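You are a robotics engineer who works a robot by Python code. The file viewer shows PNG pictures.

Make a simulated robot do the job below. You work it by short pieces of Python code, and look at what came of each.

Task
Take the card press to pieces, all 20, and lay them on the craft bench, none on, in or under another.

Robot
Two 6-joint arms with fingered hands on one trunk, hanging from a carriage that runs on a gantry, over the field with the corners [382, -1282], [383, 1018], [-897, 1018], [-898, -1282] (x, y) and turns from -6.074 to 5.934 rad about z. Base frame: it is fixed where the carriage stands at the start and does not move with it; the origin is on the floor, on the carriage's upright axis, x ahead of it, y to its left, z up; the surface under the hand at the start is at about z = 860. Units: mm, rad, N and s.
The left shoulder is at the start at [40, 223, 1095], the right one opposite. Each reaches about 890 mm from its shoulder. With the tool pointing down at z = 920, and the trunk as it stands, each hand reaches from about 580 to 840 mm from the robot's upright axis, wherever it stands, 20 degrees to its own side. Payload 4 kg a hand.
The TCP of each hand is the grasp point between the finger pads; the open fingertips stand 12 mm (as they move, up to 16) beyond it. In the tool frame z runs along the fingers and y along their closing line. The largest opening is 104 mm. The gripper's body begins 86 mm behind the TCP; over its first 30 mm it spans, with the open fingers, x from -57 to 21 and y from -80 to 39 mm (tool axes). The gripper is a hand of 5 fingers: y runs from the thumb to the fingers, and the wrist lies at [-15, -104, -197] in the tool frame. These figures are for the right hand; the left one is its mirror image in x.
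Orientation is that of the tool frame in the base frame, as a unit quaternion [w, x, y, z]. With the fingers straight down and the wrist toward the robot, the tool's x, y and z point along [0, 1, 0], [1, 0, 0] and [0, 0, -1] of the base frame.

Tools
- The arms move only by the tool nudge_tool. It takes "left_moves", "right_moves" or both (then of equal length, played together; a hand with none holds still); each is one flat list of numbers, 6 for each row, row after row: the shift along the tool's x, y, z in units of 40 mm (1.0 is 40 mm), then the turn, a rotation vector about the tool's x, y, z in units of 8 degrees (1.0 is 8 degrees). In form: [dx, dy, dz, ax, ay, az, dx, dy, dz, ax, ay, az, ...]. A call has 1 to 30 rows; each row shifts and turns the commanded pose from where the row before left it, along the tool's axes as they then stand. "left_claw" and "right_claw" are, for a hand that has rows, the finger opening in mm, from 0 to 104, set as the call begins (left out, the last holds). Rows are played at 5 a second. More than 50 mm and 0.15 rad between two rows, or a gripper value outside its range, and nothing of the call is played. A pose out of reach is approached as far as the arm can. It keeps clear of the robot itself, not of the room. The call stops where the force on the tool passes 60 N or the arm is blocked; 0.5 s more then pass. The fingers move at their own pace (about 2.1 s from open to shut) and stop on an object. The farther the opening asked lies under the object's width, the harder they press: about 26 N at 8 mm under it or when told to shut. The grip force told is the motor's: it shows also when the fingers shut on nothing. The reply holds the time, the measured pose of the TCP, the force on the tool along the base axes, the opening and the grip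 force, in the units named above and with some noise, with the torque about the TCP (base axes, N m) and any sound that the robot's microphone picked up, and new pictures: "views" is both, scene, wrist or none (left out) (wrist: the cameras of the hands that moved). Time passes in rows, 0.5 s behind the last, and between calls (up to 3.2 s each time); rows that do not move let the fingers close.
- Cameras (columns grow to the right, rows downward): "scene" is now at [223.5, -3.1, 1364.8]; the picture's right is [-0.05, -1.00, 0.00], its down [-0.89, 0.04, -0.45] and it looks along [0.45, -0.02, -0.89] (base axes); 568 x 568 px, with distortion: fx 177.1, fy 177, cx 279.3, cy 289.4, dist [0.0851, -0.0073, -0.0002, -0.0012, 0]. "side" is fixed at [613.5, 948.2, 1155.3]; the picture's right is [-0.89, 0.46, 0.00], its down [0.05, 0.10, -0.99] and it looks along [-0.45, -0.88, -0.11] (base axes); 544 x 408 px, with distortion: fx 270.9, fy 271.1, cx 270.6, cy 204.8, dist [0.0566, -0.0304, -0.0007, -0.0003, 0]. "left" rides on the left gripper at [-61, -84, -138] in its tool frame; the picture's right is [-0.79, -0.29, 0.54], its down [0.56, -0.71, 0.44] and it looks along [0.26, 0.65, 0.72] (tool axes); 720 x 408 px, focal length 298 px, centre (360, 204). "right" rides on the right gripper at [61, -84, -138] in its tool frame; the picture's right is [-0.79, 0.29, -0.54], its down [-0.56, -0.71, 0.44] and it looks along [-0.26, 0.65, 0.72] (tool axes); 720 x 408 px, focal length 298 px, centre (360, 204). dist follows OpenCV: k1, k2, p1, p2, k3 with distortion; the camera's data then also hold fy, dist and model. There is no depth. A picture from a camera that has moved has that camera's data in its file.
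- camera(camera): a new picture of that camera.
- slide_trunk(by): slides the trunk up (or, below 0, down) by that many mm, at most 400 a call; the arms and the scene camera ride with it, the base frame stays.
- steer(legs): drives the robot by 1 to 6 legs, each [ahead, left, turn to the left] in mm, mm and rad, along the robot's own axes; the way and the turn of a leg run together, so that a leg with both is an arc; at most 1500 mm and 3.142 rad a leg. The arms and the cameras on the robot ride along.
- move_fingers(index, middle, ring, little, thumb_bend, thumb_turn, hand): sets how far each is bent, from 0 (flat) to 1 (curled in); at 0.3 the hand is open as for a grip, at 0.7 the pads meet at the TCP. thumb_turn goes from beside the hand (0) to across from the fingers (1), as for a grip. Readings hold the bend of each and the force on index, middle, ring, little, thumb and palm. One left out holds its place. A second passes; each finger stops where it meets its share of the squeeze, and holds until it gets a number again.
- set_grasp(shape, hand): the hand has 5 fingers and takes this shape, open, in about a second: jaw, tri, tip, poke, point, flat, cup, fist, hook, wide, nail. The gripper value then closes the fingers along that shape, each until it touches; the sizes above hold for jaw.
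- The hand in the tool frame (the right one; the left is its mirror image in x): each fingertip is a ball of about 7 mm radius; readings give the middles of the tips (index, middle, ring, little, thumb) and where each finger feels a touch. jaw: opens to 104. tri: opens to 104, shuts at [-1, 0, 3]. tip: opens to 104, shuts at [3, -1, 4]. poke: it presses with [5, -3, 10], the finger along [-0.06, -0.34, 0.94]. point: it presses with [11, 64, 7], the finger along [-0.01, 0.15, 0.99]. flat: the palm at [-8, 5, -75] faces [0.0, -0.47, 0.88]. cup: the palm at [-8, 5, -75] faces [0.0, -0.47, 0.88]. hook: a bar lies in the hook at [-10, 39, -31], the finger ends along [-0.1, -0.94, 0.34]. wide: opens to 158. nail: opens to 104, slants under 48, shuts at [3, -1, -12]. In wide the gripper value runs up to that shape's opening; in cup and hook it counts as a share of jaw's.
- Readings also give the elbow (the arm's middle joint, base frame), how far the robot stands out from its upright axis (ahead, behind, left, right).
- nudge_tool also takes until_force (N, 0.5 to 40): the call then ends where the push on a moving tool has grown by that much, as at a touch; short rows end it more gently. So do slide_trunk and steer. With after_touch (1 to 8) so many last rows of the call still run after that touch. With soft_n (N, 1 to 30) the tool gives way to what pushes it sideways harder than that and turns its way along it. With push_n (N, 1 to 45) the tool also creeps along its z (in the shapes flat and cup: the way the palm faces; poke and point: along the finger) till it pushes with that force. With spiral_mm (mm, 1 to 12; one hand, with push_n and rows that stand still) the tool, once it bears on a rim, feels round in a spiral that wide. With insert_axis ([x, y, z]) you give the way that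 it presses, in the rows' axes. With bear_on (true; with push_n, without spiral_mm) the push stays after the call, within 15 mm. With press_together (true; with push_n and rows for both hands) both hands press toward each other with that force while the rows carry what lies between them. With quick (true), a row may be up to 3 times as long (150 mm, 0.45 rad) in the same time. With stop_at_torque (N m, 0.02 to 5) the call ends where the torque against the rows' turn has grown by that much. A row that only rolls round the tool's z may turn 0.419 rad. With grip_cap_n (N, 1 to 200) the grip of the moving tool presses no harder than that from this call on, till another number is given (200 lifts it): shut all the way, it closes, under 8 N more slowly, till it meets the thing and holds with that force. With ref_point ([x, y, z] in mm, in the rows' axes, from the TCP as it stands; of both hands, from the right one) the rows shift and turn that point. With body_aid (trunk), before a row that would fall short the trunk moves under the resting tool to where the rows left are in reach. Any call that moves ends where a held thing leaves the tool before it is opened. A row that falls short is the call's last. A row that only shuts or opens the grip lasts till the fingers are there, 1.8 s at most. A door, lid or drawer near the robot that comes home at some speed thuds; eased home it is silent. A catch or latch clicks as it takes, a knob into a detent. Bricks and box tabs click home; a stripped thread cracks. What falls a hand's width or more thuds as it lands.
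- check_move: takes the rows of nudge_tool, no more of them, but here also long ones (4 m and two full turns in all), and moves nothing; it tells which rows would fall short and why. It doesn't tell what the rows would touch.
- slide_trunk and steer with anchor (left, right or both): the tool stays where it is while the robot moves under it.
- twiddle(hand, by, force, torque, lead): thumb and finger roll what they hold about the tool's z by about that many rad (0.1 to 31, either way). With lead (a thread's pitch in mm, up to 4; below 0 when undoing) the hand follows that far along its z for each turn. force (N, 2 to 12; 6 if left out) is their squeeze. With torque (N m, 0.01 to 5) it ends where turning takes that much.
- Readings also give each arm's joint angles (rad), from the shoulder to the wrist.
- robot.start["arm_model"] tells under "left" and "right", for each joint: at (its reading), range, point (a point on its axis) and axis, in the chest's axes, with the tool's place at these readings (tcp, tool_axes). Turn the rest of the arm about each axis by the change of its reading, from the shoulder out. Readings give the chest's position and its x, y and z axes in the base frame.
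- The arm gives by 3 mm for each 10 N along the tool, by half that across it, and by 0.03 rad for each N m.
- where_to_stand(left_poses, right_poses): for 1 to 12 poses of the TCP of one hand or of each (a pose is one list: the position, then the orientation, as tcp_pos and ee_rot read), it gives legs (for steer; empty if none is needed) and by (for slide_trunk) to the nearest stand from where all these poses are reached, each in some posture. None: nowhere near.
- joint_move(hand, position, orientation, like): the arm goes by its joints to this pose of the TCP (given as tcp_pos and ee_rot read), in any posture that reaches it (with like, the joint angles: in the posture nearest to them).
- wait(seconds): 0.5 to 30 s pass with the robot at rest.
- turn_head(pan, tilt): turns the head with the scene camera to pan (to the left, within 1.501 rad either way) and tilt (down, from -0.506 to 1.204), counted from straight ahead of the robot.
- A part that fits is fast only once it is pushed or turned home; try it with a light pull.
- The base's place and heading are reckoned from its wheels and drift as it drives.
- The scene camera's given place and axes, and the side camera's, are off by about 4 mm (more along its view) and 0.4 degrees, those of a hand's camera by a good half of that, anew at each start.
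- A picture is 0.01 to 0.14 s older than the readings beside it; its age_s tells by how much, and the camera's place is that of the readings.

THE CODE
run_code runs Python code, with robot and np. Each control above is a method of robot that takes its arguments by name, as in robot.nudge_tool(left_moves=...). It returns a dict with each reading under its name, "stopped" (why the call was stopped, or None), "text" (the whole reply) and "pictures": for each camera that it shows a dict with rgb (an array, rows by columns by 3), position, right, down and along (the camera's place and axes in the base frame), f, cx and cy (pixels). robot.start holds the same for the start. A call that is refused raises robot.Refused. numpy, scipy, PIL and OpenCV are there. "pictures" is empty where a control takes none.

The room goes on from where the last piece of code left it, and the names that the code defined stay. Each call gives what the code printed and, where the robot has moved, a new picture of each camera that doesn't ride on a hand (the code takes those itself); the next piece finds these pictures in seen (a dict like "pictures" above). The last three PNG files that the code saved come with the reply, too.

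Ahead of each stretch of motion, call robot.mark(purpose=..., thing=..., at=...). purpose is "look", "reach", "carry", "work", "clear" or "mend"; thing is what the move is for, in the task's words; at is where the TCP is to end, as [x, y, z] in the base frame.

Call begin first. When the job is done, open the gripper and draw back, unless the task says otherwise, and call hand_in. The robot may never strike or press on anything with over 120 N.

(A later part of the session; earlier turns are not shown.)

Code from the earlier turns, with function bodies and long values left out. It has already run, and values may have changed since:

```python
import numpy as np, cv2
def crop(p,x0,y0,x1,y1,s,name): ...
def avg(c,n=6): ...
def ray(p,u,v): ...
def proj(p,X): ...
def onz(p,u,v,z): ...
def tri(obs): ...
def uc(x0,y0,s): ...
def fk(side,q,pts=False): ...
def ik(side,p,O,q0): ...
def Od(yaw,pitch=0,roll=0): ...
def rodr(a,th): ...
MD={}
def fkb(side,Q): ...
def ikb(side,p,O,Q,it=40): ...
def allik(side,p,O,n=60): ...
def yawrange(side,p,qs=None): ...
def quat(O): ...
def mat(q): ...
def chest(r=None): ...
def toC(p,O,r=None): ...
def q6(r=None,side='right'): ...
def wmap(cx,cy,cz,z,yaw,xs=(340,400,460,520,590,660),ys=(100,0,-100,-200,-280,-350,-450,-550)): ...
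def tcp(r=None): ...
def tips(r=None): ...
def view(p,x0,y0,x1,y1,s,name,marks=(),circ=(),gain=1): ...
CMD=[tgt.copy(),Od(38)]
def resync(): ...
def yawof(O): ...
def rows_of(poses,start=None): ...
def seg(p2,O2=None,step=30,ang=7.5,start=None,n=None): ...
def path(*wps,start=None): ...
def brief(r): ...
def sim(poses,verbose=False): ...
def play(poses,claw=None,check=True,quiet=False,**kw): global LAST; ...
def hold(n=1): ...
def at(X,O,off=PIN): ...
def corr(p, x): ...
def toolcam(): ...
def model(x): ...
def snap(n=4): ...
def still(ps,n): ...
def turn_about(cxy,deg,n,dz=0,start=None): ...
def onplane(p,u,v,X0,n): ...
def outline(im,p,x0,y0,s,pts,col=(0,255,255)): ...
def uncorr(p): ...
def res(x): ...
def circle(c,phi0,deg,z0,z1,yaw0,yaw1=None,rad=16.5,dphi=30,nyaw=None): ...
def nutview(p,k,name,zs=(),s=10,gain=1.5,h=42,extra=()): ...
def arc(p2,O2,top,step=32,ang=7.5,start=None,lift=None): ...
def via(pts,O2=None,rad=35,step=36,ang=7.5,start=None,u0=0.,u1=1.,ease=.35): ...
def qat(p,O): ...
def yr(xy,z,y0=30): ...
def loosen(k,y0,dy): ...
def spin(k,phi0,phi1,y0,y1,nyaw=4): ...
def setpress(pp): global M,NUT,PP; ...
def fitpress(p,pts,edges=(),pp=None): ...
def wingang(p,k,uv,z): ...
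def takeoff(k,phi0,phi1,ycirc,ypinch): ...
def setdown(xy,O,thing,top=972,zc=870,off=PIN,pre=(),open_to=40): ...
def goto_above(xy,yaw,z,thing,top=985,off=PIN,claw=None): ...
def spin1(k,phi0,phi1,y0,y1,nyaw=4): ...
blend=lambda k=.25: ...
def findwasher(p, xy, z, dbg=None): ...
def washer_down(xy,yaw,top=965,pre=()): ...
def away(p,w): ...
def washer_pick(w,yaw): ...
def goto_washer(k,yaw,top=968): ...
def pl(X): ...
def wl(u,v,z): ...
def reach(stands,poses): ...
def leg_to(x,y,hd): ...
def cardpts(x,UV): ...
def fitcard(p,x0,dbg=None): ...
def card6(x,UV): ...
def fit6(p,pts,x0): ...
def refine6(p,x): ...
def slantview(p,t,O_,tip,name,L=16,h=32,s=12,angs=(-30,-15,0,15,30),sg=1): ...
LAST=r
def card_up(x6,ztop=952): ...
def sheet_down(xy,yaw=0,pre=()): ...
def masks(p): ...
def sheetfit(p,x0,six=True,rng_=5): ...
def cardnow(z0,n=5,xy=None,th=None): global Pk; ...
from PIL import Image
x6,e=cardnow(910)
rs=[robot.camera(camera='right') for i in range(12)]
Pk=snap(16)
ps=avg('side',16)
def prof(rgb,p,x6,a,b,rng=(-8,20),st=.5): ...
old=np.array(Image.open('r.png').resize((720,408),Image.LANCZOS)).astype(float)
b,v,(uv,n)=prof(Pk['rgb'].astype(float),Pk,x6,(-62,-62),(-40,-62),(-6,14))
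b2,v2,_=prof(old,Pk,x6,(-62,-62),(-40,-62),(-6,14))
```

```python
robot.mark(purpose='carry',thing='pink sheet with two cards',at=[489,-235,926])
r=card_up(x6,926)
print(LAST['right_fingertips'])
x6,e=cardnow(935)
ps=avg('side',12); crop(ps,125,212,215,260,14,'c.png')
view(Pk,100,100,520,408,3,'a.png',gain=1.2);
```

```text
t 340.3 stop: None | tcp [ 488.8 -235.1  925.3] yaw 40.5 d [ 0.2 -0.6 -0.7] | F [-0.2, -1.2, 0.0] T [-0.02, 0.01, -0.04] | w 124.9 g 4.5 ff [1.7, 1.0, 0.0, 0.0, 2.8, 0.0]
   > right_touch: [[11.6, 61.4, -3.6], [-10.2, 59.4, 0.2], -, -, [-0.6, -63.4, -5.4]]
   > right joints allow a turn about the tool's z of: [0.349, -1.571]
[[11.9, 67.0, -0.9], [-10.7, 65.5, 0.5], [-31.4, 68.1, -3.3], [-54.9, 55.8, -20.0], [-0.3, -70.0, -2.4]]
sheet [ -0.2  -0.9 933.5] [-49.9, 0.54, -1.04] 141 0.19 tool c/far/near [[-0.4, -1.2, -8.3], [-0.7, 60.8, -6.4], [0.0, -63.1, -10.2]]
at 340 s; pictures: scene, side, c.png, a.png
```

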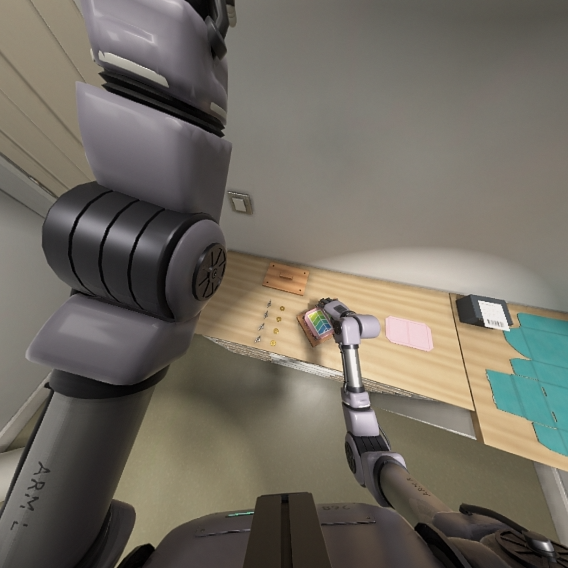

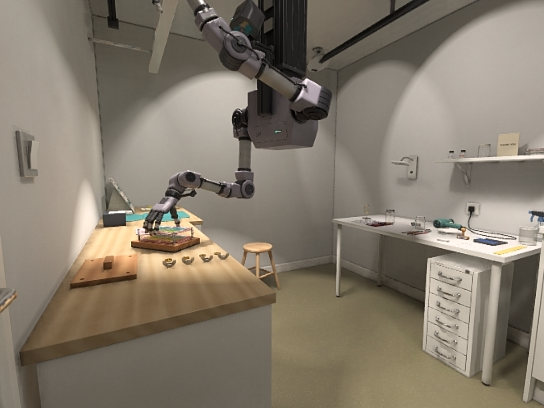

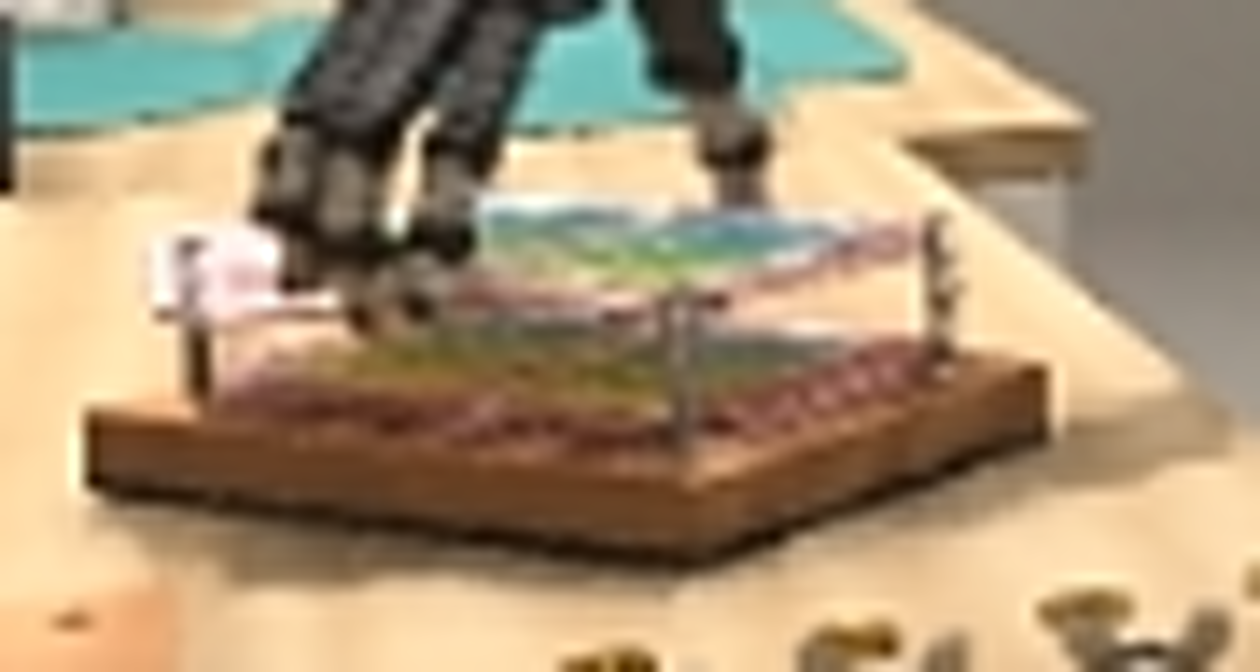

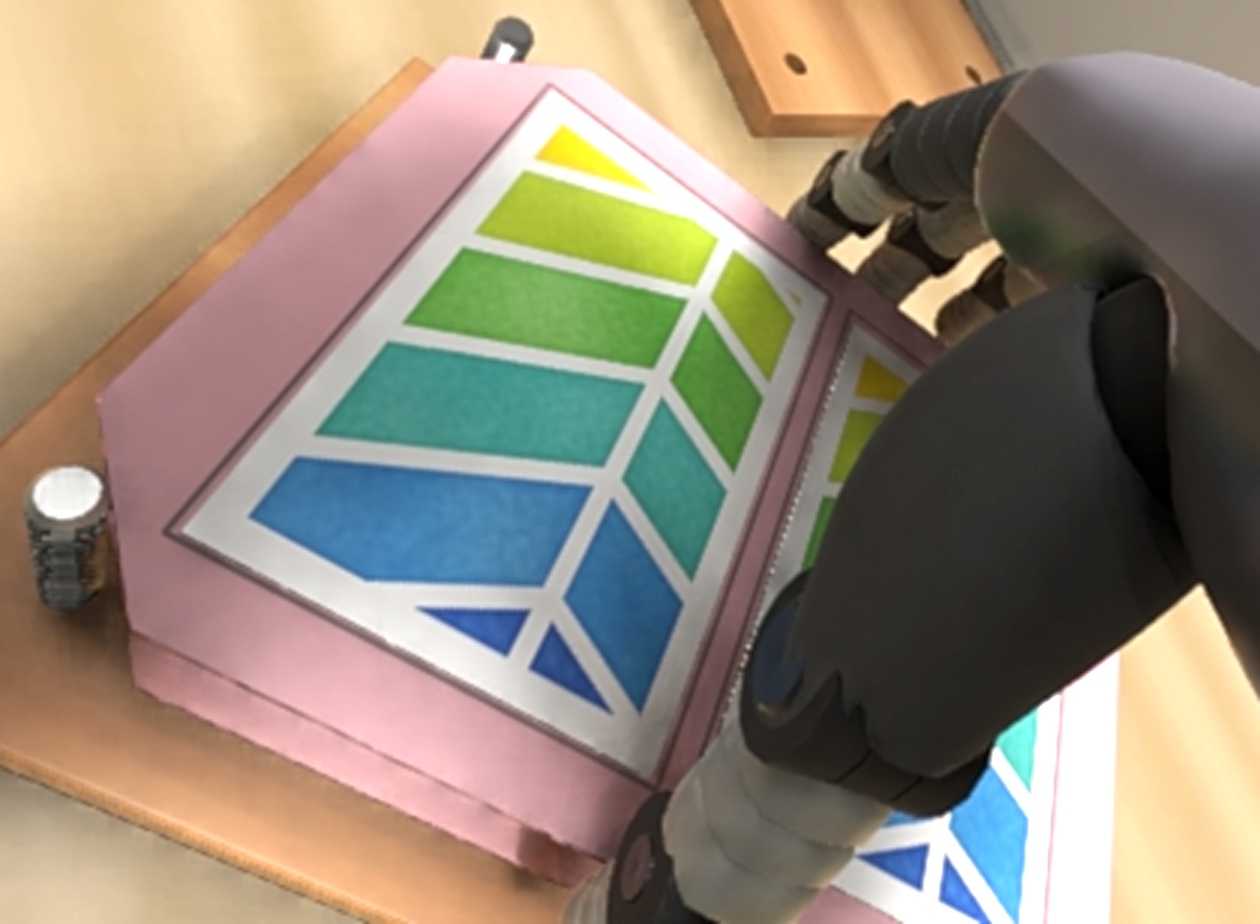

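```python
def tray_down(xy,yaw,pre,ztop=952):
    O=Od(yaw,-1.0);robot.mark(purpose='carry',thing='pink sheet with two cards',at=[*xy,868])
    p0=CMD[0].copy()
    a=path(([*p0[:2],ztop],None,9)) if p0[2]<ztop-1 else []
    ps=a+via([*pre,[*xy,877]],O,rad=55,step=22,ang=5,u0=.05,u1=.85,ease=.6,start=a[-1] if a else None)
    print(sim(ps),len(ps))
    r=play(ps);blend()
    if r['stopped']: return r
    r=play(path(([*xy,871],O,3),([*xy,860],O,1.1)),until_force=2.0)
    print('down at',tips()[[0,1,4],2])
    return r
# clearance check of the route against the bolts
p0=np.array([*CMD[0][:2],952.]);ps=via([[470,-400,955],[380,-520,915],[380,-520,877]],Od(0,-1),rad=55,step=22,ang=5,u0=.05,u1=.85,ease=.6,start=(p0,CMD[1]))
B4=np.array([wl(a,b,936) for a in(-88,88) for b in(-54,54)])
for p,O in ps:
    t=(B4-p)@O;d=np.maximum(np.abs(t[:,0])-92,np.abs(t[:,1])-80).min()
    print(p.round(),round(d),end='; ')
print(sim(path((p0,None,9))+ps),len(ps))
```

```text
[ 488. -241.  952.] -7; [ 487. -249.  952.] -13; [ 486. -258.  952.] -18; [ 485. -269.  953.] -26; [ 483. -284.  953.] -35; [ 481. -301.  953.] -48; [ 479. -321.  954.] -64; [ 476. -343.  954.] -52; [ 473. -367.  954.] -38; [ 465. -392.  952.] -24; [ 455. -416.  948.] -10; [ 442. -437.  942.] 3; [ 428. -457.  936.] 15; [ 414. -474.  930.] 36; [ 403. -489.  924.] 56; [ 394. -502.  917.] 72; [ 387. -511.  909.] 81; [ 382. -517.  900.] 87; [ 380. -519.  891.] 90; [ 380. -520.  884.] 90; [ 380. -520.  877.] 90; (np.float64(0.3567184687428214), np.float64(52.046947817051255), np.float64(3.659992183277693e-13)) 21
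at 340 s; pictures: none, as the robot has not moved
```

```python
r=tray_down((380,-520),0,[[470,-400,955],[380,-520,915]])
x6,e=cardnow(873,xy=(380,-520),th=np.radians(-90))
view(Pk,0,0,720,408,2,'a.png');
```

```text
(np.float64(0.3567184687428214), np.float64(52.046947817051255), np.float64(3.659992183277693e-13)) 24
t 345.6 stop: None | tcp [ 379.5 -519.7  877.5] yaw -0.1 d [-0.5  0.3  0.5] | F [0.9, 0.7, -0.7] T [0.0, 0.01, -0.01] | w 124.4 g 4.5 ff [2.8, 1.4, 0.0, 0.1, 4.0, 0.0]
   > right_touch: [[12.0, 61.1, -3.2], [-9.8, 59.8, 0.5], -, -, [1.1, -62.9, -3.6]]
   > right joints allow a turn about the tool's z of: [2.094, -0.698]
t 348.2 stop: stopped in row 11 (right hand): the force on the tool changed by as much as was asked; the commanded pose now lies on the row's line, as far along as the tool got | tcp [ 379.8 -519.   866.5] yaw -0.1 d [-0.2  1.   6.5] | F [-0.5, 0.3, 0.8] T [0.01, -0.09, 0.01] | w 124.3 g 4.0 ff [1.9, 2.0, 0.1, 0.0, 3.0, 0.0]
   > right_touch: [[11.3, 60.2, -1.5], [-9.2, 65.1, 3.7], -, -, [0.6, -63.6, -1.5]]
   > right joints allow a turn about the tool's z of: [2.269, -2.793]
   > stopped in row 11 (right hand): the force on the tool changed by as much as was asked; the commanded pose now lies on the row's line, as far along as the tool got
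down at [868.8 867.  867.7]
sheet [ 377.2 -520.8  871.7] [-90.11, -3.22, -0.37] 143 0.2 tool c/far/near [[-1.9, -2.5, -5.2], [-1.9, 59.5, -3.8], [-1.8, -64.5, -6.7]]
at 348 s; pictures: scene, side, a.png
```

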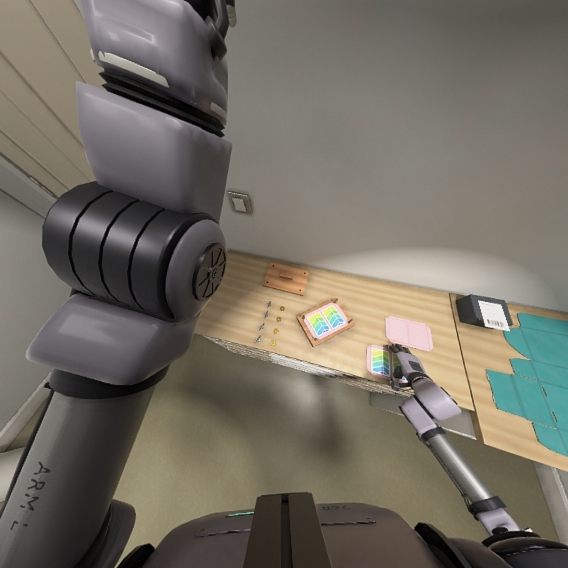

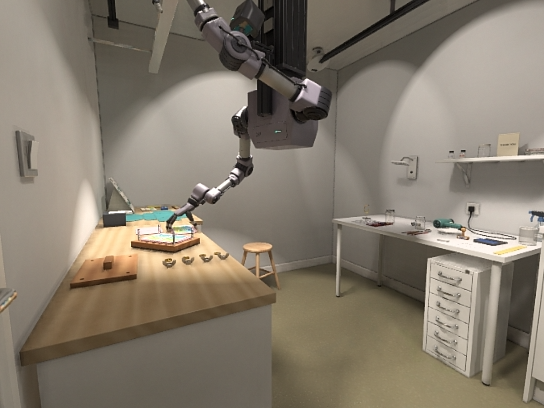

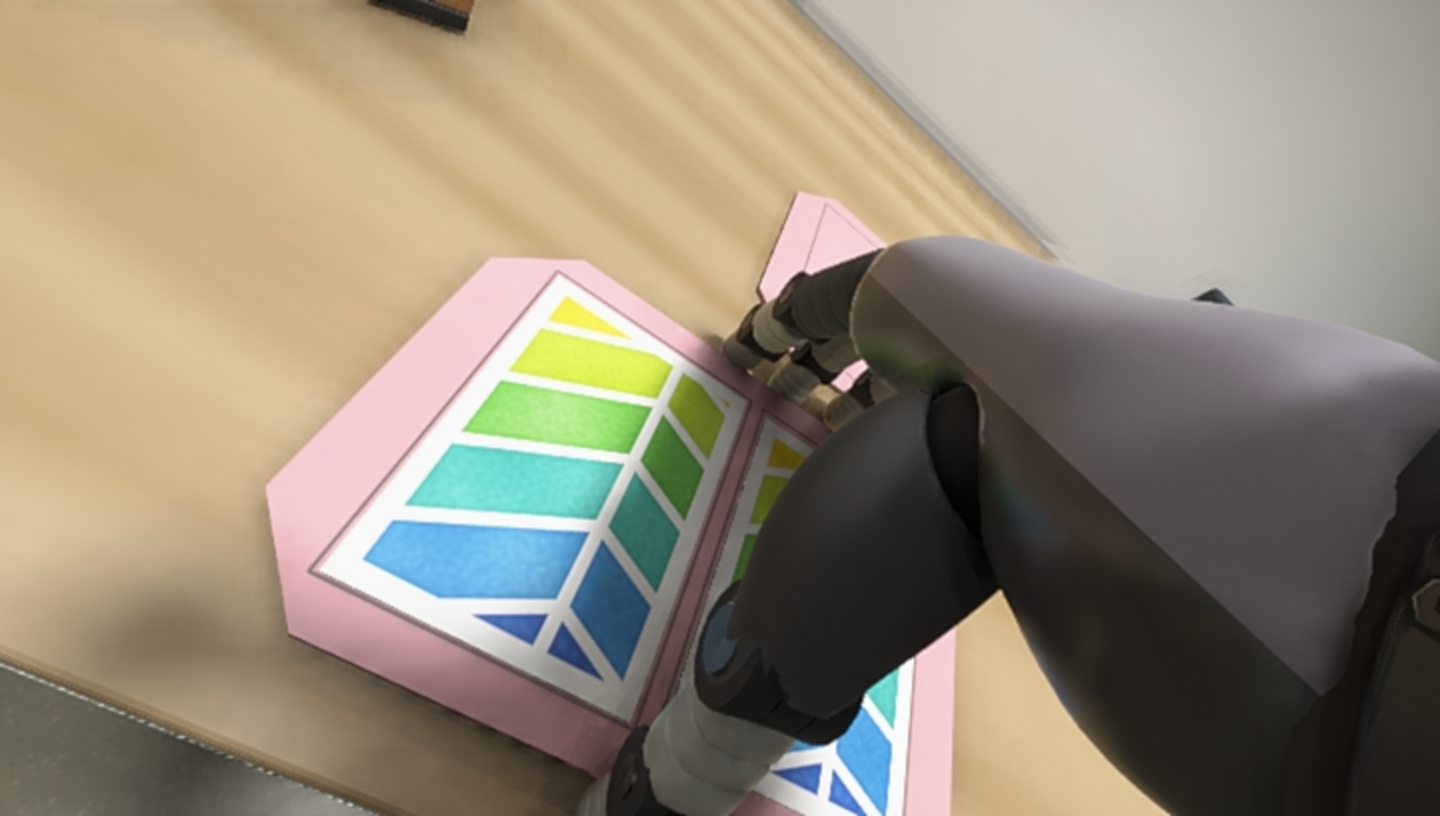

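```python
O=Od(0,0)
robot.mark(purpose='clear',thing='pink sheet',at=[379,-519,890])
p0=CMD[0].copy()
r=play(hold(2)+path((p0+[0,0,10],None,5),(p0+[0,3,22],None,12)),claw=138)
print(sim(path(([377,-484,872],O),([377,-384,872],O),([377,-560,872],O),([377,-662,872],O))))
x6,e=cardnow(867.5,xy=(377,-520.5),th=np.radians(-90))
robot.mark(purpose='reach',thing='left card on sheet 2',at=[377,-484,878])
r=play(via([[377,-495,892],[377,-483,884]],O,rad=15,step=6,ease=.2),claw=44)
print(LAST['right_fingertips'],tips())
Pk=snap(4);view(Pk,0,0,720,408,2,'a.png',marks=[[*t[:2],865.5] for t in tips()[[0,1,4]]]);
```

```text
t 350.8 stop: None | tcp [ 378.4 -516.9  887.2] yaw -0.2 d [-1.4 -0.9 -1.3] | F [-0.1, -0.4, 0.2] T [-0.02, 0.02, 0.0] | w 138.0 g 0.0 ff [0.1, 0.1, 0.0, 0.0, 0.0, 0.0]
   > right joints allow a turn about the tool's z of: [2.094, -0.698]
(np.float64(0.2286782377149037), np.float64(4.4464231975050925), np.float64(22.28000742003666))
sheet [ 378.7 -521.3  867.3] [-89.69, -0.01, -1.04] 141 0.11 tool c/far/near [[-4.3, 0.0, 19.9], [-3.8, 62.0, 22.0], [-4.8, -61.9, 17.8]]
t 352.5 stop: None | tcp [ 378.8 -484.5  883.5] yaw -0.2 d [ 1.8 -1.5 -0.5] | F [0.3, 0.1, 0.5] T [0.02, 0.0, -0.01] | w 65.1 g 0.0 ff [0.1, 0.0, 0.1, 0.0, 0.0, 0.1]
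   > right joints allow a turn about the tool's z of: [1.92, -2.618]
[[8.6, 31.9, 4.4], [-9.4, 33.0, 3.8], [-29.3, 30.5, 1.4], [-49.8, 31.0, -12.5], [-0.2, -47.3, 2.5]] [[ 410.7 -476.   879.2]
 [ 411.8 -494.   879.8]
 [ 409.2 -513.9  882.2]
 [ 409.6 -534.4  896.1]
 [ 331.5 -484.6  880.9]]
at 353 s; pictures: scene, side, a.png
```

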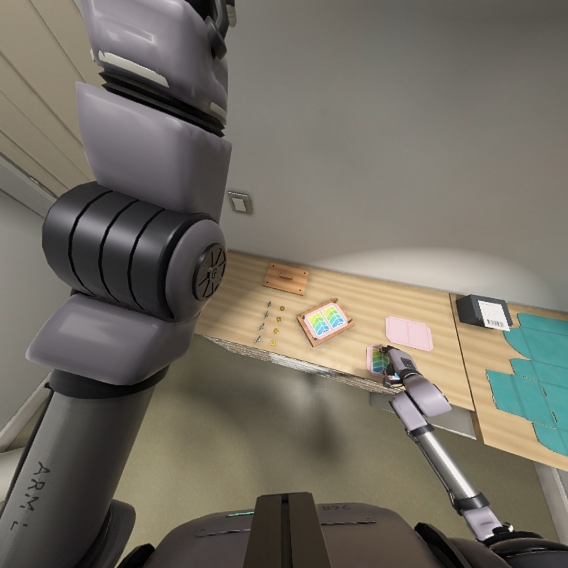

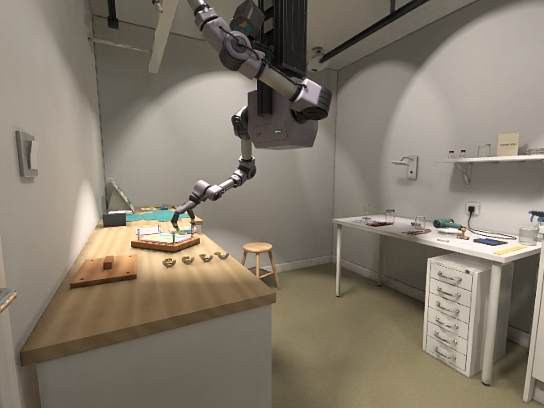

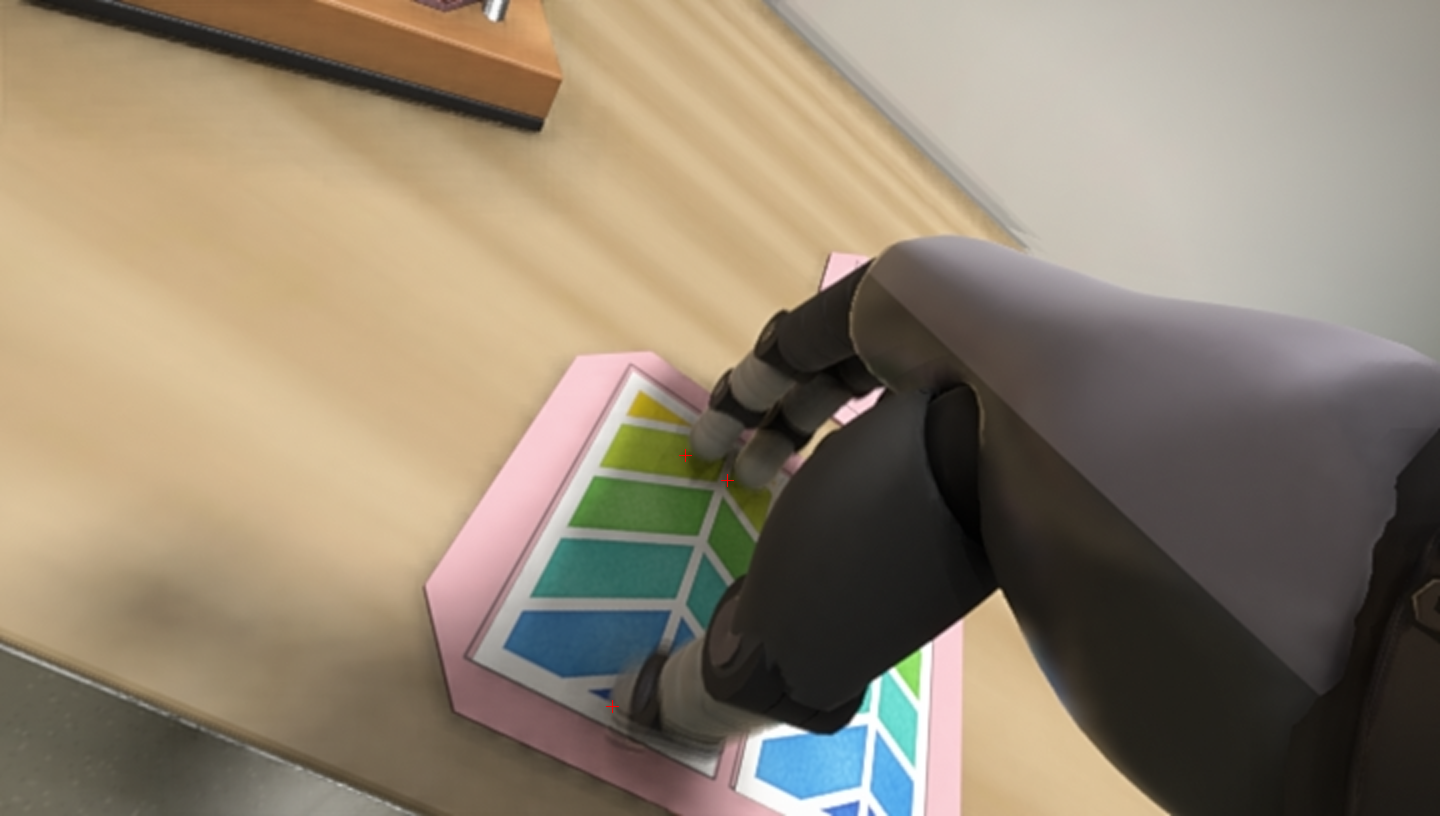

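```python
def drag(d,L=103,edge=(60,86,96),push=2,step=8):
    d=np.array([*d,0.]);d/=np.linalg.norm(d);p0=CMD[0].copy();O=CMD[1]
    S=np.r_[3,np.linspace(3+step*.8,L-3,int(np.ceil((L-6-step*.8)/step))+1),L]
    ps=[(p0+d*s+[0,0,np.interp(s,[0,*edge,999],[0,0,-1.2,-3,-3])],O) for s in S]
    return play(ps,push_n=push)
robot.mark(purpose='reach',thing='left card on sheet 2',at=[377,-483,876])
r=play(path(([377,-482,879],None,2.5),([377,-482,872],None,.8)),until_force=1.5)
print(LAST['right_fingertips'],tips())
if r['stopped']:
    robot.mark(purpose='carry',thing='left card of sheet 2',at=[378,-380,873])
    r=drag((0,1))
    print(tips())
Pk=snap(4);view(Pk,0,0,720,408,2,'a.png');
```

```text
t 355.0 stop: stopped in row 8 (right hand): the force on the tool changed by as much as was asked; the commanded pose now lies on the row's line, as far along as the tool got | tcp [ 378.  -483.   877.1] yaw -0.2 d [ 1.  -1.   5.1] | F [0.4, 0.0, -0.4] T [-0.01, 0.02, -0.02] | w 44.0 g 0.0 ff [0.0, 0.0, 0.0, 0.0, 0.0, 0.1]
   > right joints allow a turn about the tool's z of: [2.094, -2.618]
   > stopped in row 8 (right hand): the force on the tool changed by as much as was asked; the commanded pose now lies on the row's line, as far along as the tool got
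[[8.8, 28.6, 3.7], [-9.4, 28.7, 4.0], [-28.3, 29.7, 1.0], [-48.7, 29.7, -12.3], [0.2, -29.3, 3.5]] [[ 406.6 -474.3  873.5]
 [ 406.7 -492.5  873.2]
 [ 407.6 -511.4  876.2]
 [ 407.5 -531.8  889.5]
 [ 348.7 -482.7  873.5]]
t 358.4 stop: None | tcp [ 378.5 -380.8  871.6] yaw -0.2 d [ 0.5 -0.8 -2.5] | F [-0.8, -0.3, 3.3] T [0.01, -0.11, -0.04] | w 44.7 g 0.0 ff [2.2, 0.4, 0.0, 0.0, 0.0, 0.0]
   > right_touch: [[12.7, 30.7, 12.2], [-10.5, 28.2, 11.6], -, -, -]
   > right joints allow a turn about the tool's z of: [2.094, -2.443]
[[ 407.1 -372.1  868.1]
 [ 407.2 -390.3  867.8]
 [ 408.1 -409.2  870.8]
 [ 408.  -429.6  884.1]
 [ 348.1 -380.9  869.8]]
at 358 s; pictures: scene, side, a.png
```

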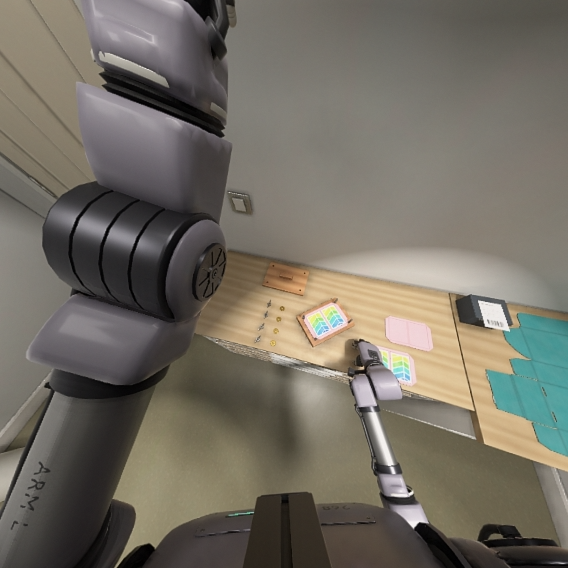

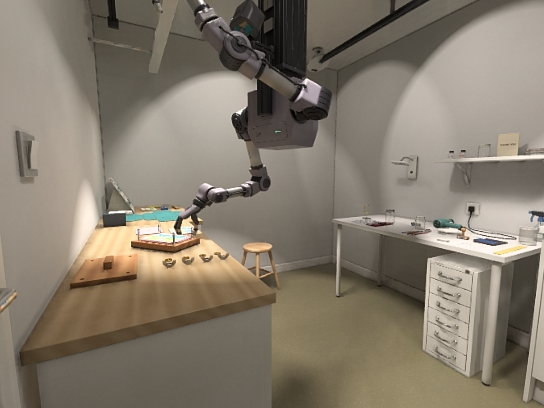

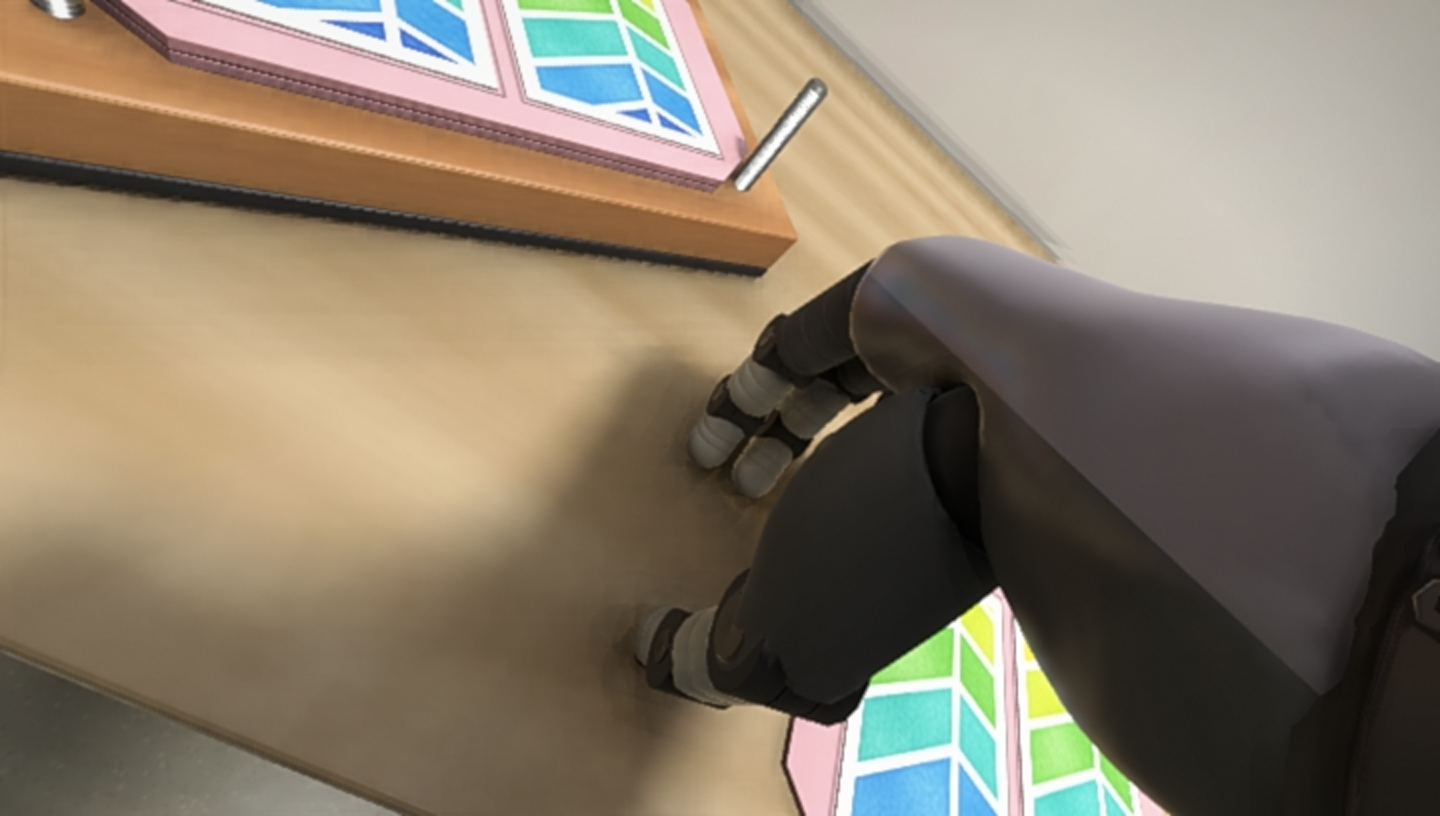

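```python
Pk=snap(16)
view(Pk,380,280,600,408,6,'a.png',marks=card6(np.array([378.7,-521.3,867.3,np.radians(-89.69),0,np.radians(-1.04)]),[(-74,-50),(-74,0),(-4,-50),(-4,0),(-4,50),(-92,-41),(-92,0),(4,0),(4,50)]));
view(Pk,40,0,420,130,3.6,'b.png');
ps=avg('scene',16); crop(ps,280,280,460,410,7,'c.png')
```

```text
at 358 s; pictures: a.png, b.png, c.png
```

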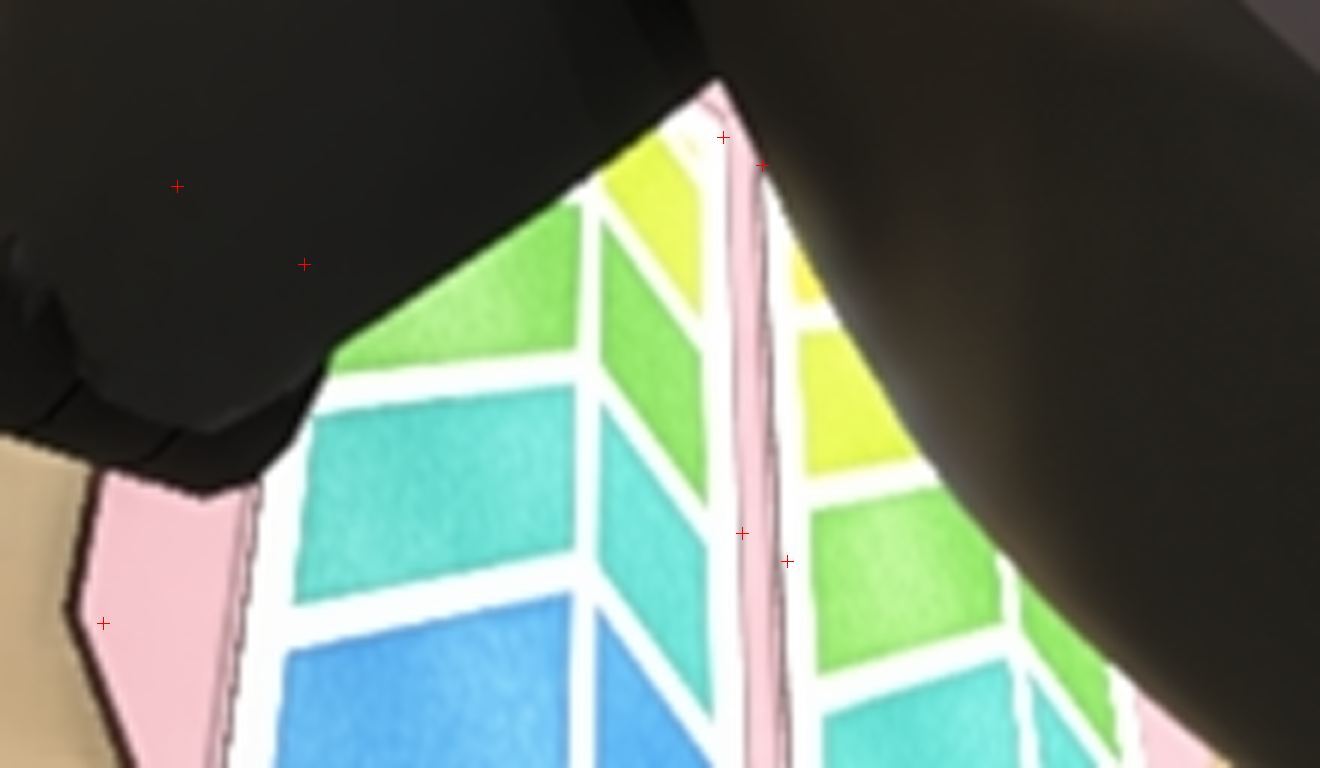

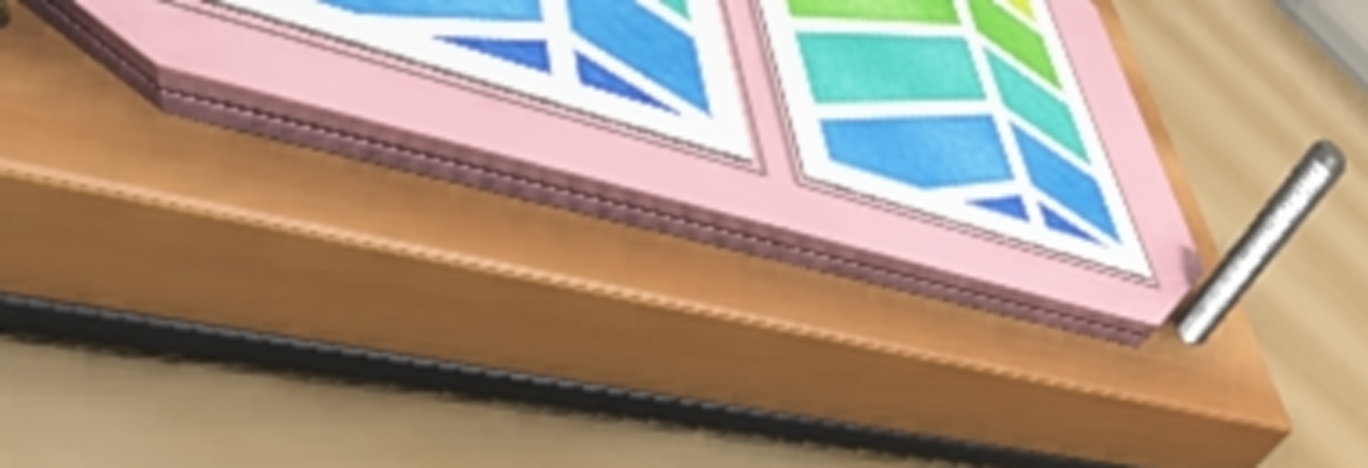

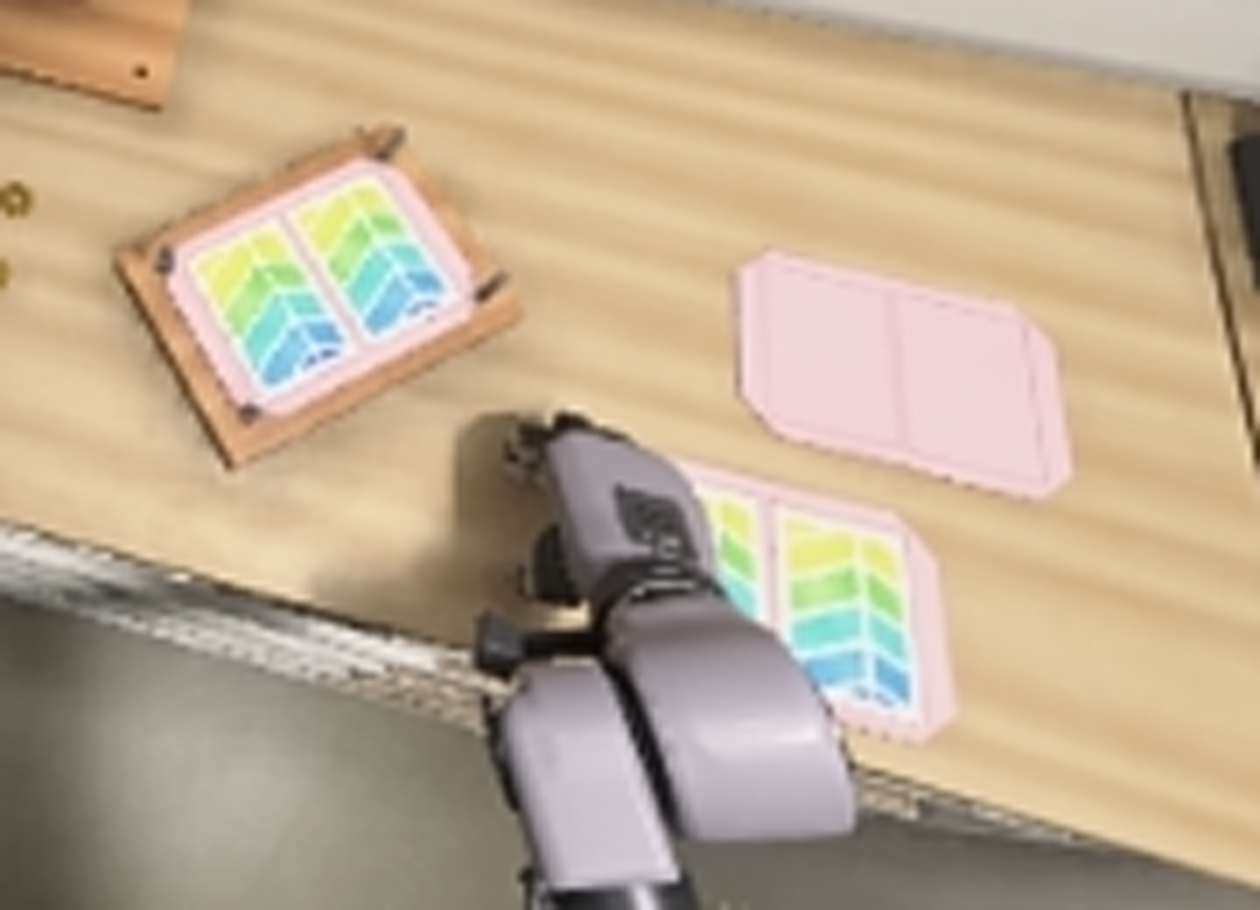

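```python
O=Od(0,0)
for x in (272,):
  for yaw in (0,):
    O=Od(yaw,0)
    a=path(([378,-385,886],O),([x,-472,884],O),([x,-472,853],O),([x,-370,850],O),([x,-400,870],O),([x,-550,870],O),([x,-550,853],O))
    print(x,yaw,sim(a),sim(a+path(([x,-652,850],O),start=a[-1])))
sim(a+path(([x,-652,850],O),start=a[-1]),True)
print(robot.check_move(right_moves=rows_of([([272,-472,884],O),([272,-472,853],O),([272,-370,850],O),([272,-550,853],O),([272,-652,850],O)]))['text'])
print(LAST['text'])
```

```text
272 0 (np.float64(0.0471980671557688), np.float64(17.269691693841086), np.float64(8.501632032821739e-10)) (np.float64(0.0), np.float64(13.044386568586068), np.float64(37.10194987094662))
[ 378. -385.  886.] 0 [-0.5  0.1  2.  -0.2 -0.9  0.5] [0.5] [89.1] [0.]
[ 357. -402.  886.] 0 [-0.6  0.2  2.1 -0.1 -0.9  0.5] [0.4] [88.3] [0.]
[ 336. -420.  885.] 0 [-0.7  0.2  2.1 -0.2 -0.8  0.6] [0.4] [84.2] [0.]
[ 314. -437.  885.] 0 [-0.8  0.3  2.1 -0.2 -0.7  0.7] [0.4] [75.6] [0.]
[ 293. -455.  884.] 0 [-0.9  0.4  2.1 -0.2 -0.7  0.8] [0.3] [64.1] [0.]
[ 272. -472.  884.] 0 [-1.   0.4  2.1 -0.3 -0.6  1. ] [0.2] [50.1] [0.]
[ 272. -472.  868.] 0 [-0.9  0.4  2.  -0.3 -0.5  0.9] [0.2] [50.7] [0.]
[ 272. -472.  853.] 0 [-0.9  0.4  2.  -0.3 -0.5  0.9] [0.2] [49.6] [0.]
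[ 272. -446.  852.] 0 [-0.9  0.3  2.  -0.3 -0.6  0.8] [0.3] [58.] [0.]
[ 272. -421.  852.] 0 [-0.8  0.2  2.  -0.3 -0.6  0.6] [0.3] [64.1] [0.]
[ 272. -396.  851.] 0 [-0.8  0.   2.  -0.3 -0.6  0.5] [0.4] [67.7] [0.]
[ 272. -370.  850.] 0 [-0.8 -0.1  2.  -0.3 -0.6  0.4] [0.3] [68.9] [0.]
[ 272. -385.  860.] 0 [-0.8 -0.   2.1 -0.3 -0.7  0.5] [0.4] [71.7] [0.]
[ 272. -400.  870.] 0 [-0.8  0.1  2.1 -0.3 -0.7  0.5] [0.3] [73.] [0.]
[ 272. -430.  870.] 0 [-0.9  0.2  2.1 -0.3 -0.6  0.7] [0.3] [66.3] [0.]
[ 272. -460.  870.] 0 [-0.9  0.4  2.  -0.3 -0.6  0.8] [0.2] [55.8] [0.]
[ 272. -490.  870.] 0 [-1.   0.5  2.  -0.4 -0.5  1.1] [0.2] [42.7] [0.]
[ 272. -520.  870.] 0 [-1.   0.6  1.9 -0.5 -0.4  1.4] [0.1] [28.9] [0.]
[ 272. -550.  870.] 0 [-1.1  0.8  1.8 -0.7 -0.4  1.8] [0.] [18.6] [0.]
[ 272. -550.  853.] 0 [-1.   0.7  1.8 -0.7 -0.3  1.6] [0.1] [17.3] [0.]
[ 272. -576.  852.] 0 [-1.1  0.8  1.7 -1.  -0.3  2.1] [0.1] [13.] [0.]
[ 272. -601.  852.] 0 [-1.1  1.   1.6 -1.3 -0.2  2.6] [0.] [16.5] [0.]
[ 272. -626.  851.] 0 [-1.1  1.1  1.5 -1.6 -0.3  2.9] [0.] [21.3] [0.]
[ 272. -652.  850.] 0 [-1.2  1.1  1.4 -1.8 -0.3  3. ] [0.] [25.1] [37.1]
right hand would fall short: row 5 (row 5: joint 1, 6 at its end (1 is at the shoulder); short by 12.0 mm and 0.0 rad; no clear posture reaches the last pose from here; it does with the tool turned by [0.0, 0.262, 0.0] rad about the base axes; with body_aid the robot looks for a place from which the rows are in reach)
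right fingertips at the last pose, as now bent (base frame): [[301.0, -644.0, 845.0], [301.0, -662.0, 845.0], [302.0, -680.0, 848.0], [302.0, -701.0, 861.0], [242.0, -652.0, 847.0]]
time_s: 358.4
left_tcp_pos: [564.1, 67.8, 1617.0]
left_ee_rot: [0.001, 0.595, 0.803, 0.0]
left_ft_force: [-0.6, 0.2, 0.3]
left_wrist_torque: [-0.03, -0.01, 0.0]
left_width: 103.5
left_finger_force: 0.1
left_shape: jaw
left_bend: [0.3, 0.3, 0.3, 0.3, 0.3, 0.98]
left_finger forces: [0.1, 0.0, 0.1, 0.0, 0.0, 0.0]
left_fingertips: [[-10.6, 58.8, 3.4], [9.9, 58.9, 3.7], [31.5, 58.6, 0.2], [54.8, 55.7, -17.7], [-0.9, -58.8, 2.0]]
left_joint angles: [1.911, -0.37, 0.0, 0.691, -0.119, -1.972, 0.309]
left_elbow: [274.2, 32.7, 1560.0]
right_tcp_pos: [378.5, -380.8, 871.6]
right_ee_rot: [0.002, 0.708, 0.706, 0.002]
right_ft_force: [-0.8, -0.3, 3.3]
right_wrist_torque: [0.01, -0.11, -0.04]
right_width: 44.7
right_finger_force: 0.0
right_shape: wide
right_bend: [0.53, 0.53, 0.53, 0.53, 0.51, 1.0]
right_finger forces: [2.2, 0.4, 0.0, 0.0, 0.0, 0.0]
right_fingertips: [[8.8, 28.6, 3.7], [-9.4, 28.7, 4.0], [-28.3, 29.7, 1.0], [-48.7, 29.7, -12.3], [-0.2, -30.4, 1.6]]
right_touch: [[12.7, 30.7, 12.2], [-10.5, 28.2, 11.6], -, -, -]
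right_joint angles: [-0.511, 0.101, 0.0, 1.99, -0.178, -0.871, 0.449]
right_elbow: [-37.0, -439.6, 1112.5]
right joints allow a turn about the tool's z of: [2.094, -2.443]
trunk travel left (down, up): [-758.0, 42.0]
robot x, y, heading: [-12.5, -159.4, 0.296]
stands out: [696.0, 162.0, 295.0, 395.0]
chest position: [-15.2, -160.5, 1424.4]
chest axes: [[0.9567, 0.2909, 0.0001], [-0.2909, 0.9567, -0.0003], [-0.0001, 0.0003, 1.0]]
head pan, tilt: [-0.049, 1.1]
at 358 s; pictures: scene, side
```

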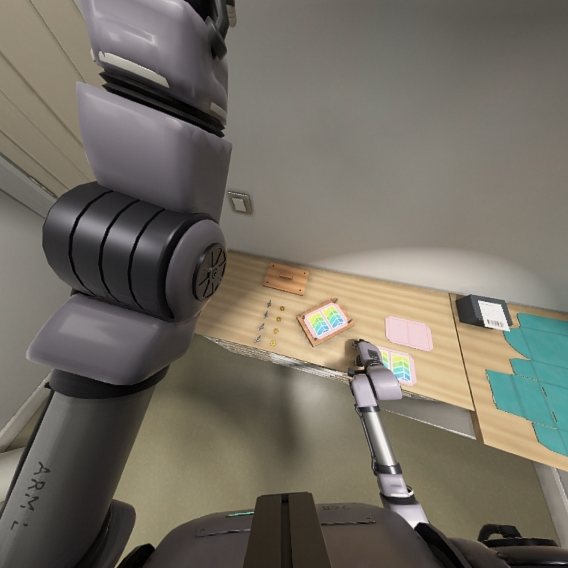

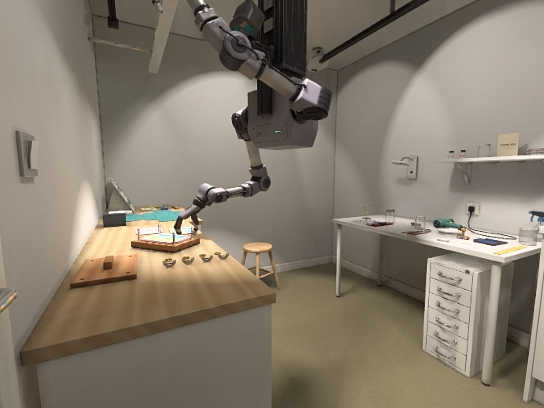

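```python
FL=np.array([-10,106,-19.])
for pitch in (10,20,28):
  for yaw in (10,0,-10,-20,-30):
    O=Od(yaw,pitch);f=lambda x,y,z:(at([x,y,z],O,FL),O)
    a=path(([378,-385,886],None),f(385,-482,900),f(385,-482,872),f(385,-380,869),f(385,-400,890),f(385,-560,890),f(385,-560,872))
    print(pitch,yaw,np.round(sim(a),2).tolist(),np.round(sim(a+path(f(385,-662,869),start=a[-1])),2).tolist())
```

```text
10 10 [0.0, 17.26, 222.78] [0.0, 3.46, 222.78]
10 0 [0.0, 23.6, 10.35] [0.0, 12.06, 314.15]
10 -10 [0.11, 44.73, 0.0] [0.0, 10.2, 92.26]
10 -20 [0.14, 60.11, 0.0] [0.02, 32.42, 0.0]
10 -30 [0.06, 69.74, 0.0] [0.06, 50.5, 0.0]
20 10 [0.0, 0.36, 110.86] [0.0, 0.17, 125.22]
20 0 [0.0, 1.88, 85.85] [0.0, 0.17, 136.62]
20 -10 [0.0, 13.28, 2.87] [0.0, 0.01, 149.97]
20 -20 [0.19, 36.44, 0.0] [0.0, 0.23, 115.61]
20 -30 [0.15, 47.83, 0.0] [0.05, 4.31, 88.96]
28 10 [0.0, 1.6, 117.57] [0.0, 1.6, 203.34]
28 0 [0.0, 0.33, 99.11] [0.0, 0.33, 186.68]
28 -10 [0.12, 16.0, 62.19] [0.0, 5.16, 177.14]
28 -20 [0.05, 2.64, 5.02] [0.0, 2.64, 143.01]
28 -30 [0.23, 28.31, 0.0] [0.0, 1.2, 131.3]
at 358 s; pictures: none, as the robot has not moved
```

```python
for pitch in (0,-6,-12):
  for yaw in (10,0,-10,-20,-30):
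    O=Od(yaw,pitch);f=lambda x,y,z:(at([x,y,z],O,FL),O)
    a=path(([378,-385,886],None),f(385,-482,900),f(385,-482,872),f(385,-380,869),f(385,-400,890),f(385,-560,890),f(385,-560,872))
    print(pitch,yaw,np.round(sim(a),2).tolist(),np.round(sim(a+path(f(385,-662,869),start=a[-1])),2).tolist())
print(MD['right']['rg'])
```

```text
0 10 [0.0, 8.51, 11.0] [0.0, 8.51, 128.8]
0 0 [0.06, 18.83, 0.0] [0.0, 12.36, 39.21]
0 -10 [0.15, 40.85, 0.0] [0.05, 17.35, 0.0]
0 -20 [0.12, 58.73, 0.0] [0.12, 33.07, 0.0]
0 -30 [0.04, 62.97, 0.0] [0.04, 54.62, 0.0]
-6 10 [0.02, 4.12, 0.0] [0.0, 4.12, 133.21]
-6 0 [0.1, 17.13, 0.0] [0.0, 17.13, 57.87]
-6 -10 [0.17, 26.09, 0.0] [0.11, 22.55, 0.0]
-6 -20 [0.14, 43.13, 0.0] [0.14, 29.47, 0.0]
-6 -30 [0.07, 52.84, 0.0] [0.07, 47.09, 0.0]
-12 10 [0.0, 3.36, 36.12] [0.0, 3.36, 136.74]
-12 0 [0.14, 14.05, 0.0] [0.0, 14.05, 73.35]
-12 -10 [0.2, 25.97, 0.0] [0.07, 25.97, 0.0]
-12 -20 [0.2, 36.37, 0.0] [0.2, 32.63, 0.0]
-12 -30 [0.11, 49.6, 0.0] [0.11, 42.98, 0.0]
[[-1.2  3. ]
 [-0.4  2.6]
 [ 0.   2.5]
 [-2.9  2.9]
 [-2.   2. ]
 [-3.   3. ]]
at 358 s; pictures: none, as the robot has not moved
```

```python
OF=Od(-22,0)
h=at([392,-482,901],OF,FL)
robot.mark(purpose='mend',thing='left card on sheet 2',at=h.tolist())
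ps=via([[376,-383,886],h],OF,rad=12,step=24,ang=6,u0=.1)
print(sim(ps),h)
r=play(ps,claw=138)
r=robot.set_grasp(shape='flat',hand='right');LAST=r;brief(r)
print(r['right_fingertips'],r['right_bend'],tips())
Pk=snap(4);view(Pk,0,0,720,408,2,'a.png',marks=[[*t[:2],865.5] for t in tips()[:3]]);
```

```text
(np.float64(0.3962065247993395), np.float64(75.57351543904267), np.float64(5.058002500962074e-13)) [ 297.5 -433.   882. ]
t 359.9 stop: None | tcp [ 297.4 -433.3  883.5] yaw -21.9 d [-0.1 -0.3  1.5] | F [-0.5, 0.3, 0.4] T [0.01, -0.03, -0.01] | w 125.1 g 0.1 ff [0.1, 0.0, 0.0, 0.0, 0.1, 0.1]
   > right joints allow a turn about the tool's z of: [1.571, -3.142]
t 360.8 stop: None | tcp [ 297.7 -433.2  883.5] yaw -21.9 d [ 0.2 -0.2  1.5] | F [-1.5, -0.5, -0.6] T [-0.02, -0.03, -0.02] | w 95.8 g 0.1 ff [0.2, 0.0, 0.0, 0.0, 0.0, 0.1]
[[15.1, 95.5, -24.6], [-10.3, 105.8, -19.1], [-35.4, 94.3, -21.4], [-58.7, 72.4, -32.6], [50.2, 51.0, -45.4]] [0.0, 0.01, 0.03, 0.02, 0.33, 0.06] [[ 392.1 -454.9  907.5]
 [ 392.1 -482.3  901.9]
 [ 372.1 -501.3  904.3]
 [ 343.1 -514.8  915.6]
 [ 364.  -405.8  928.7]]
at 361 s; pictures: scene, side, a.png
```

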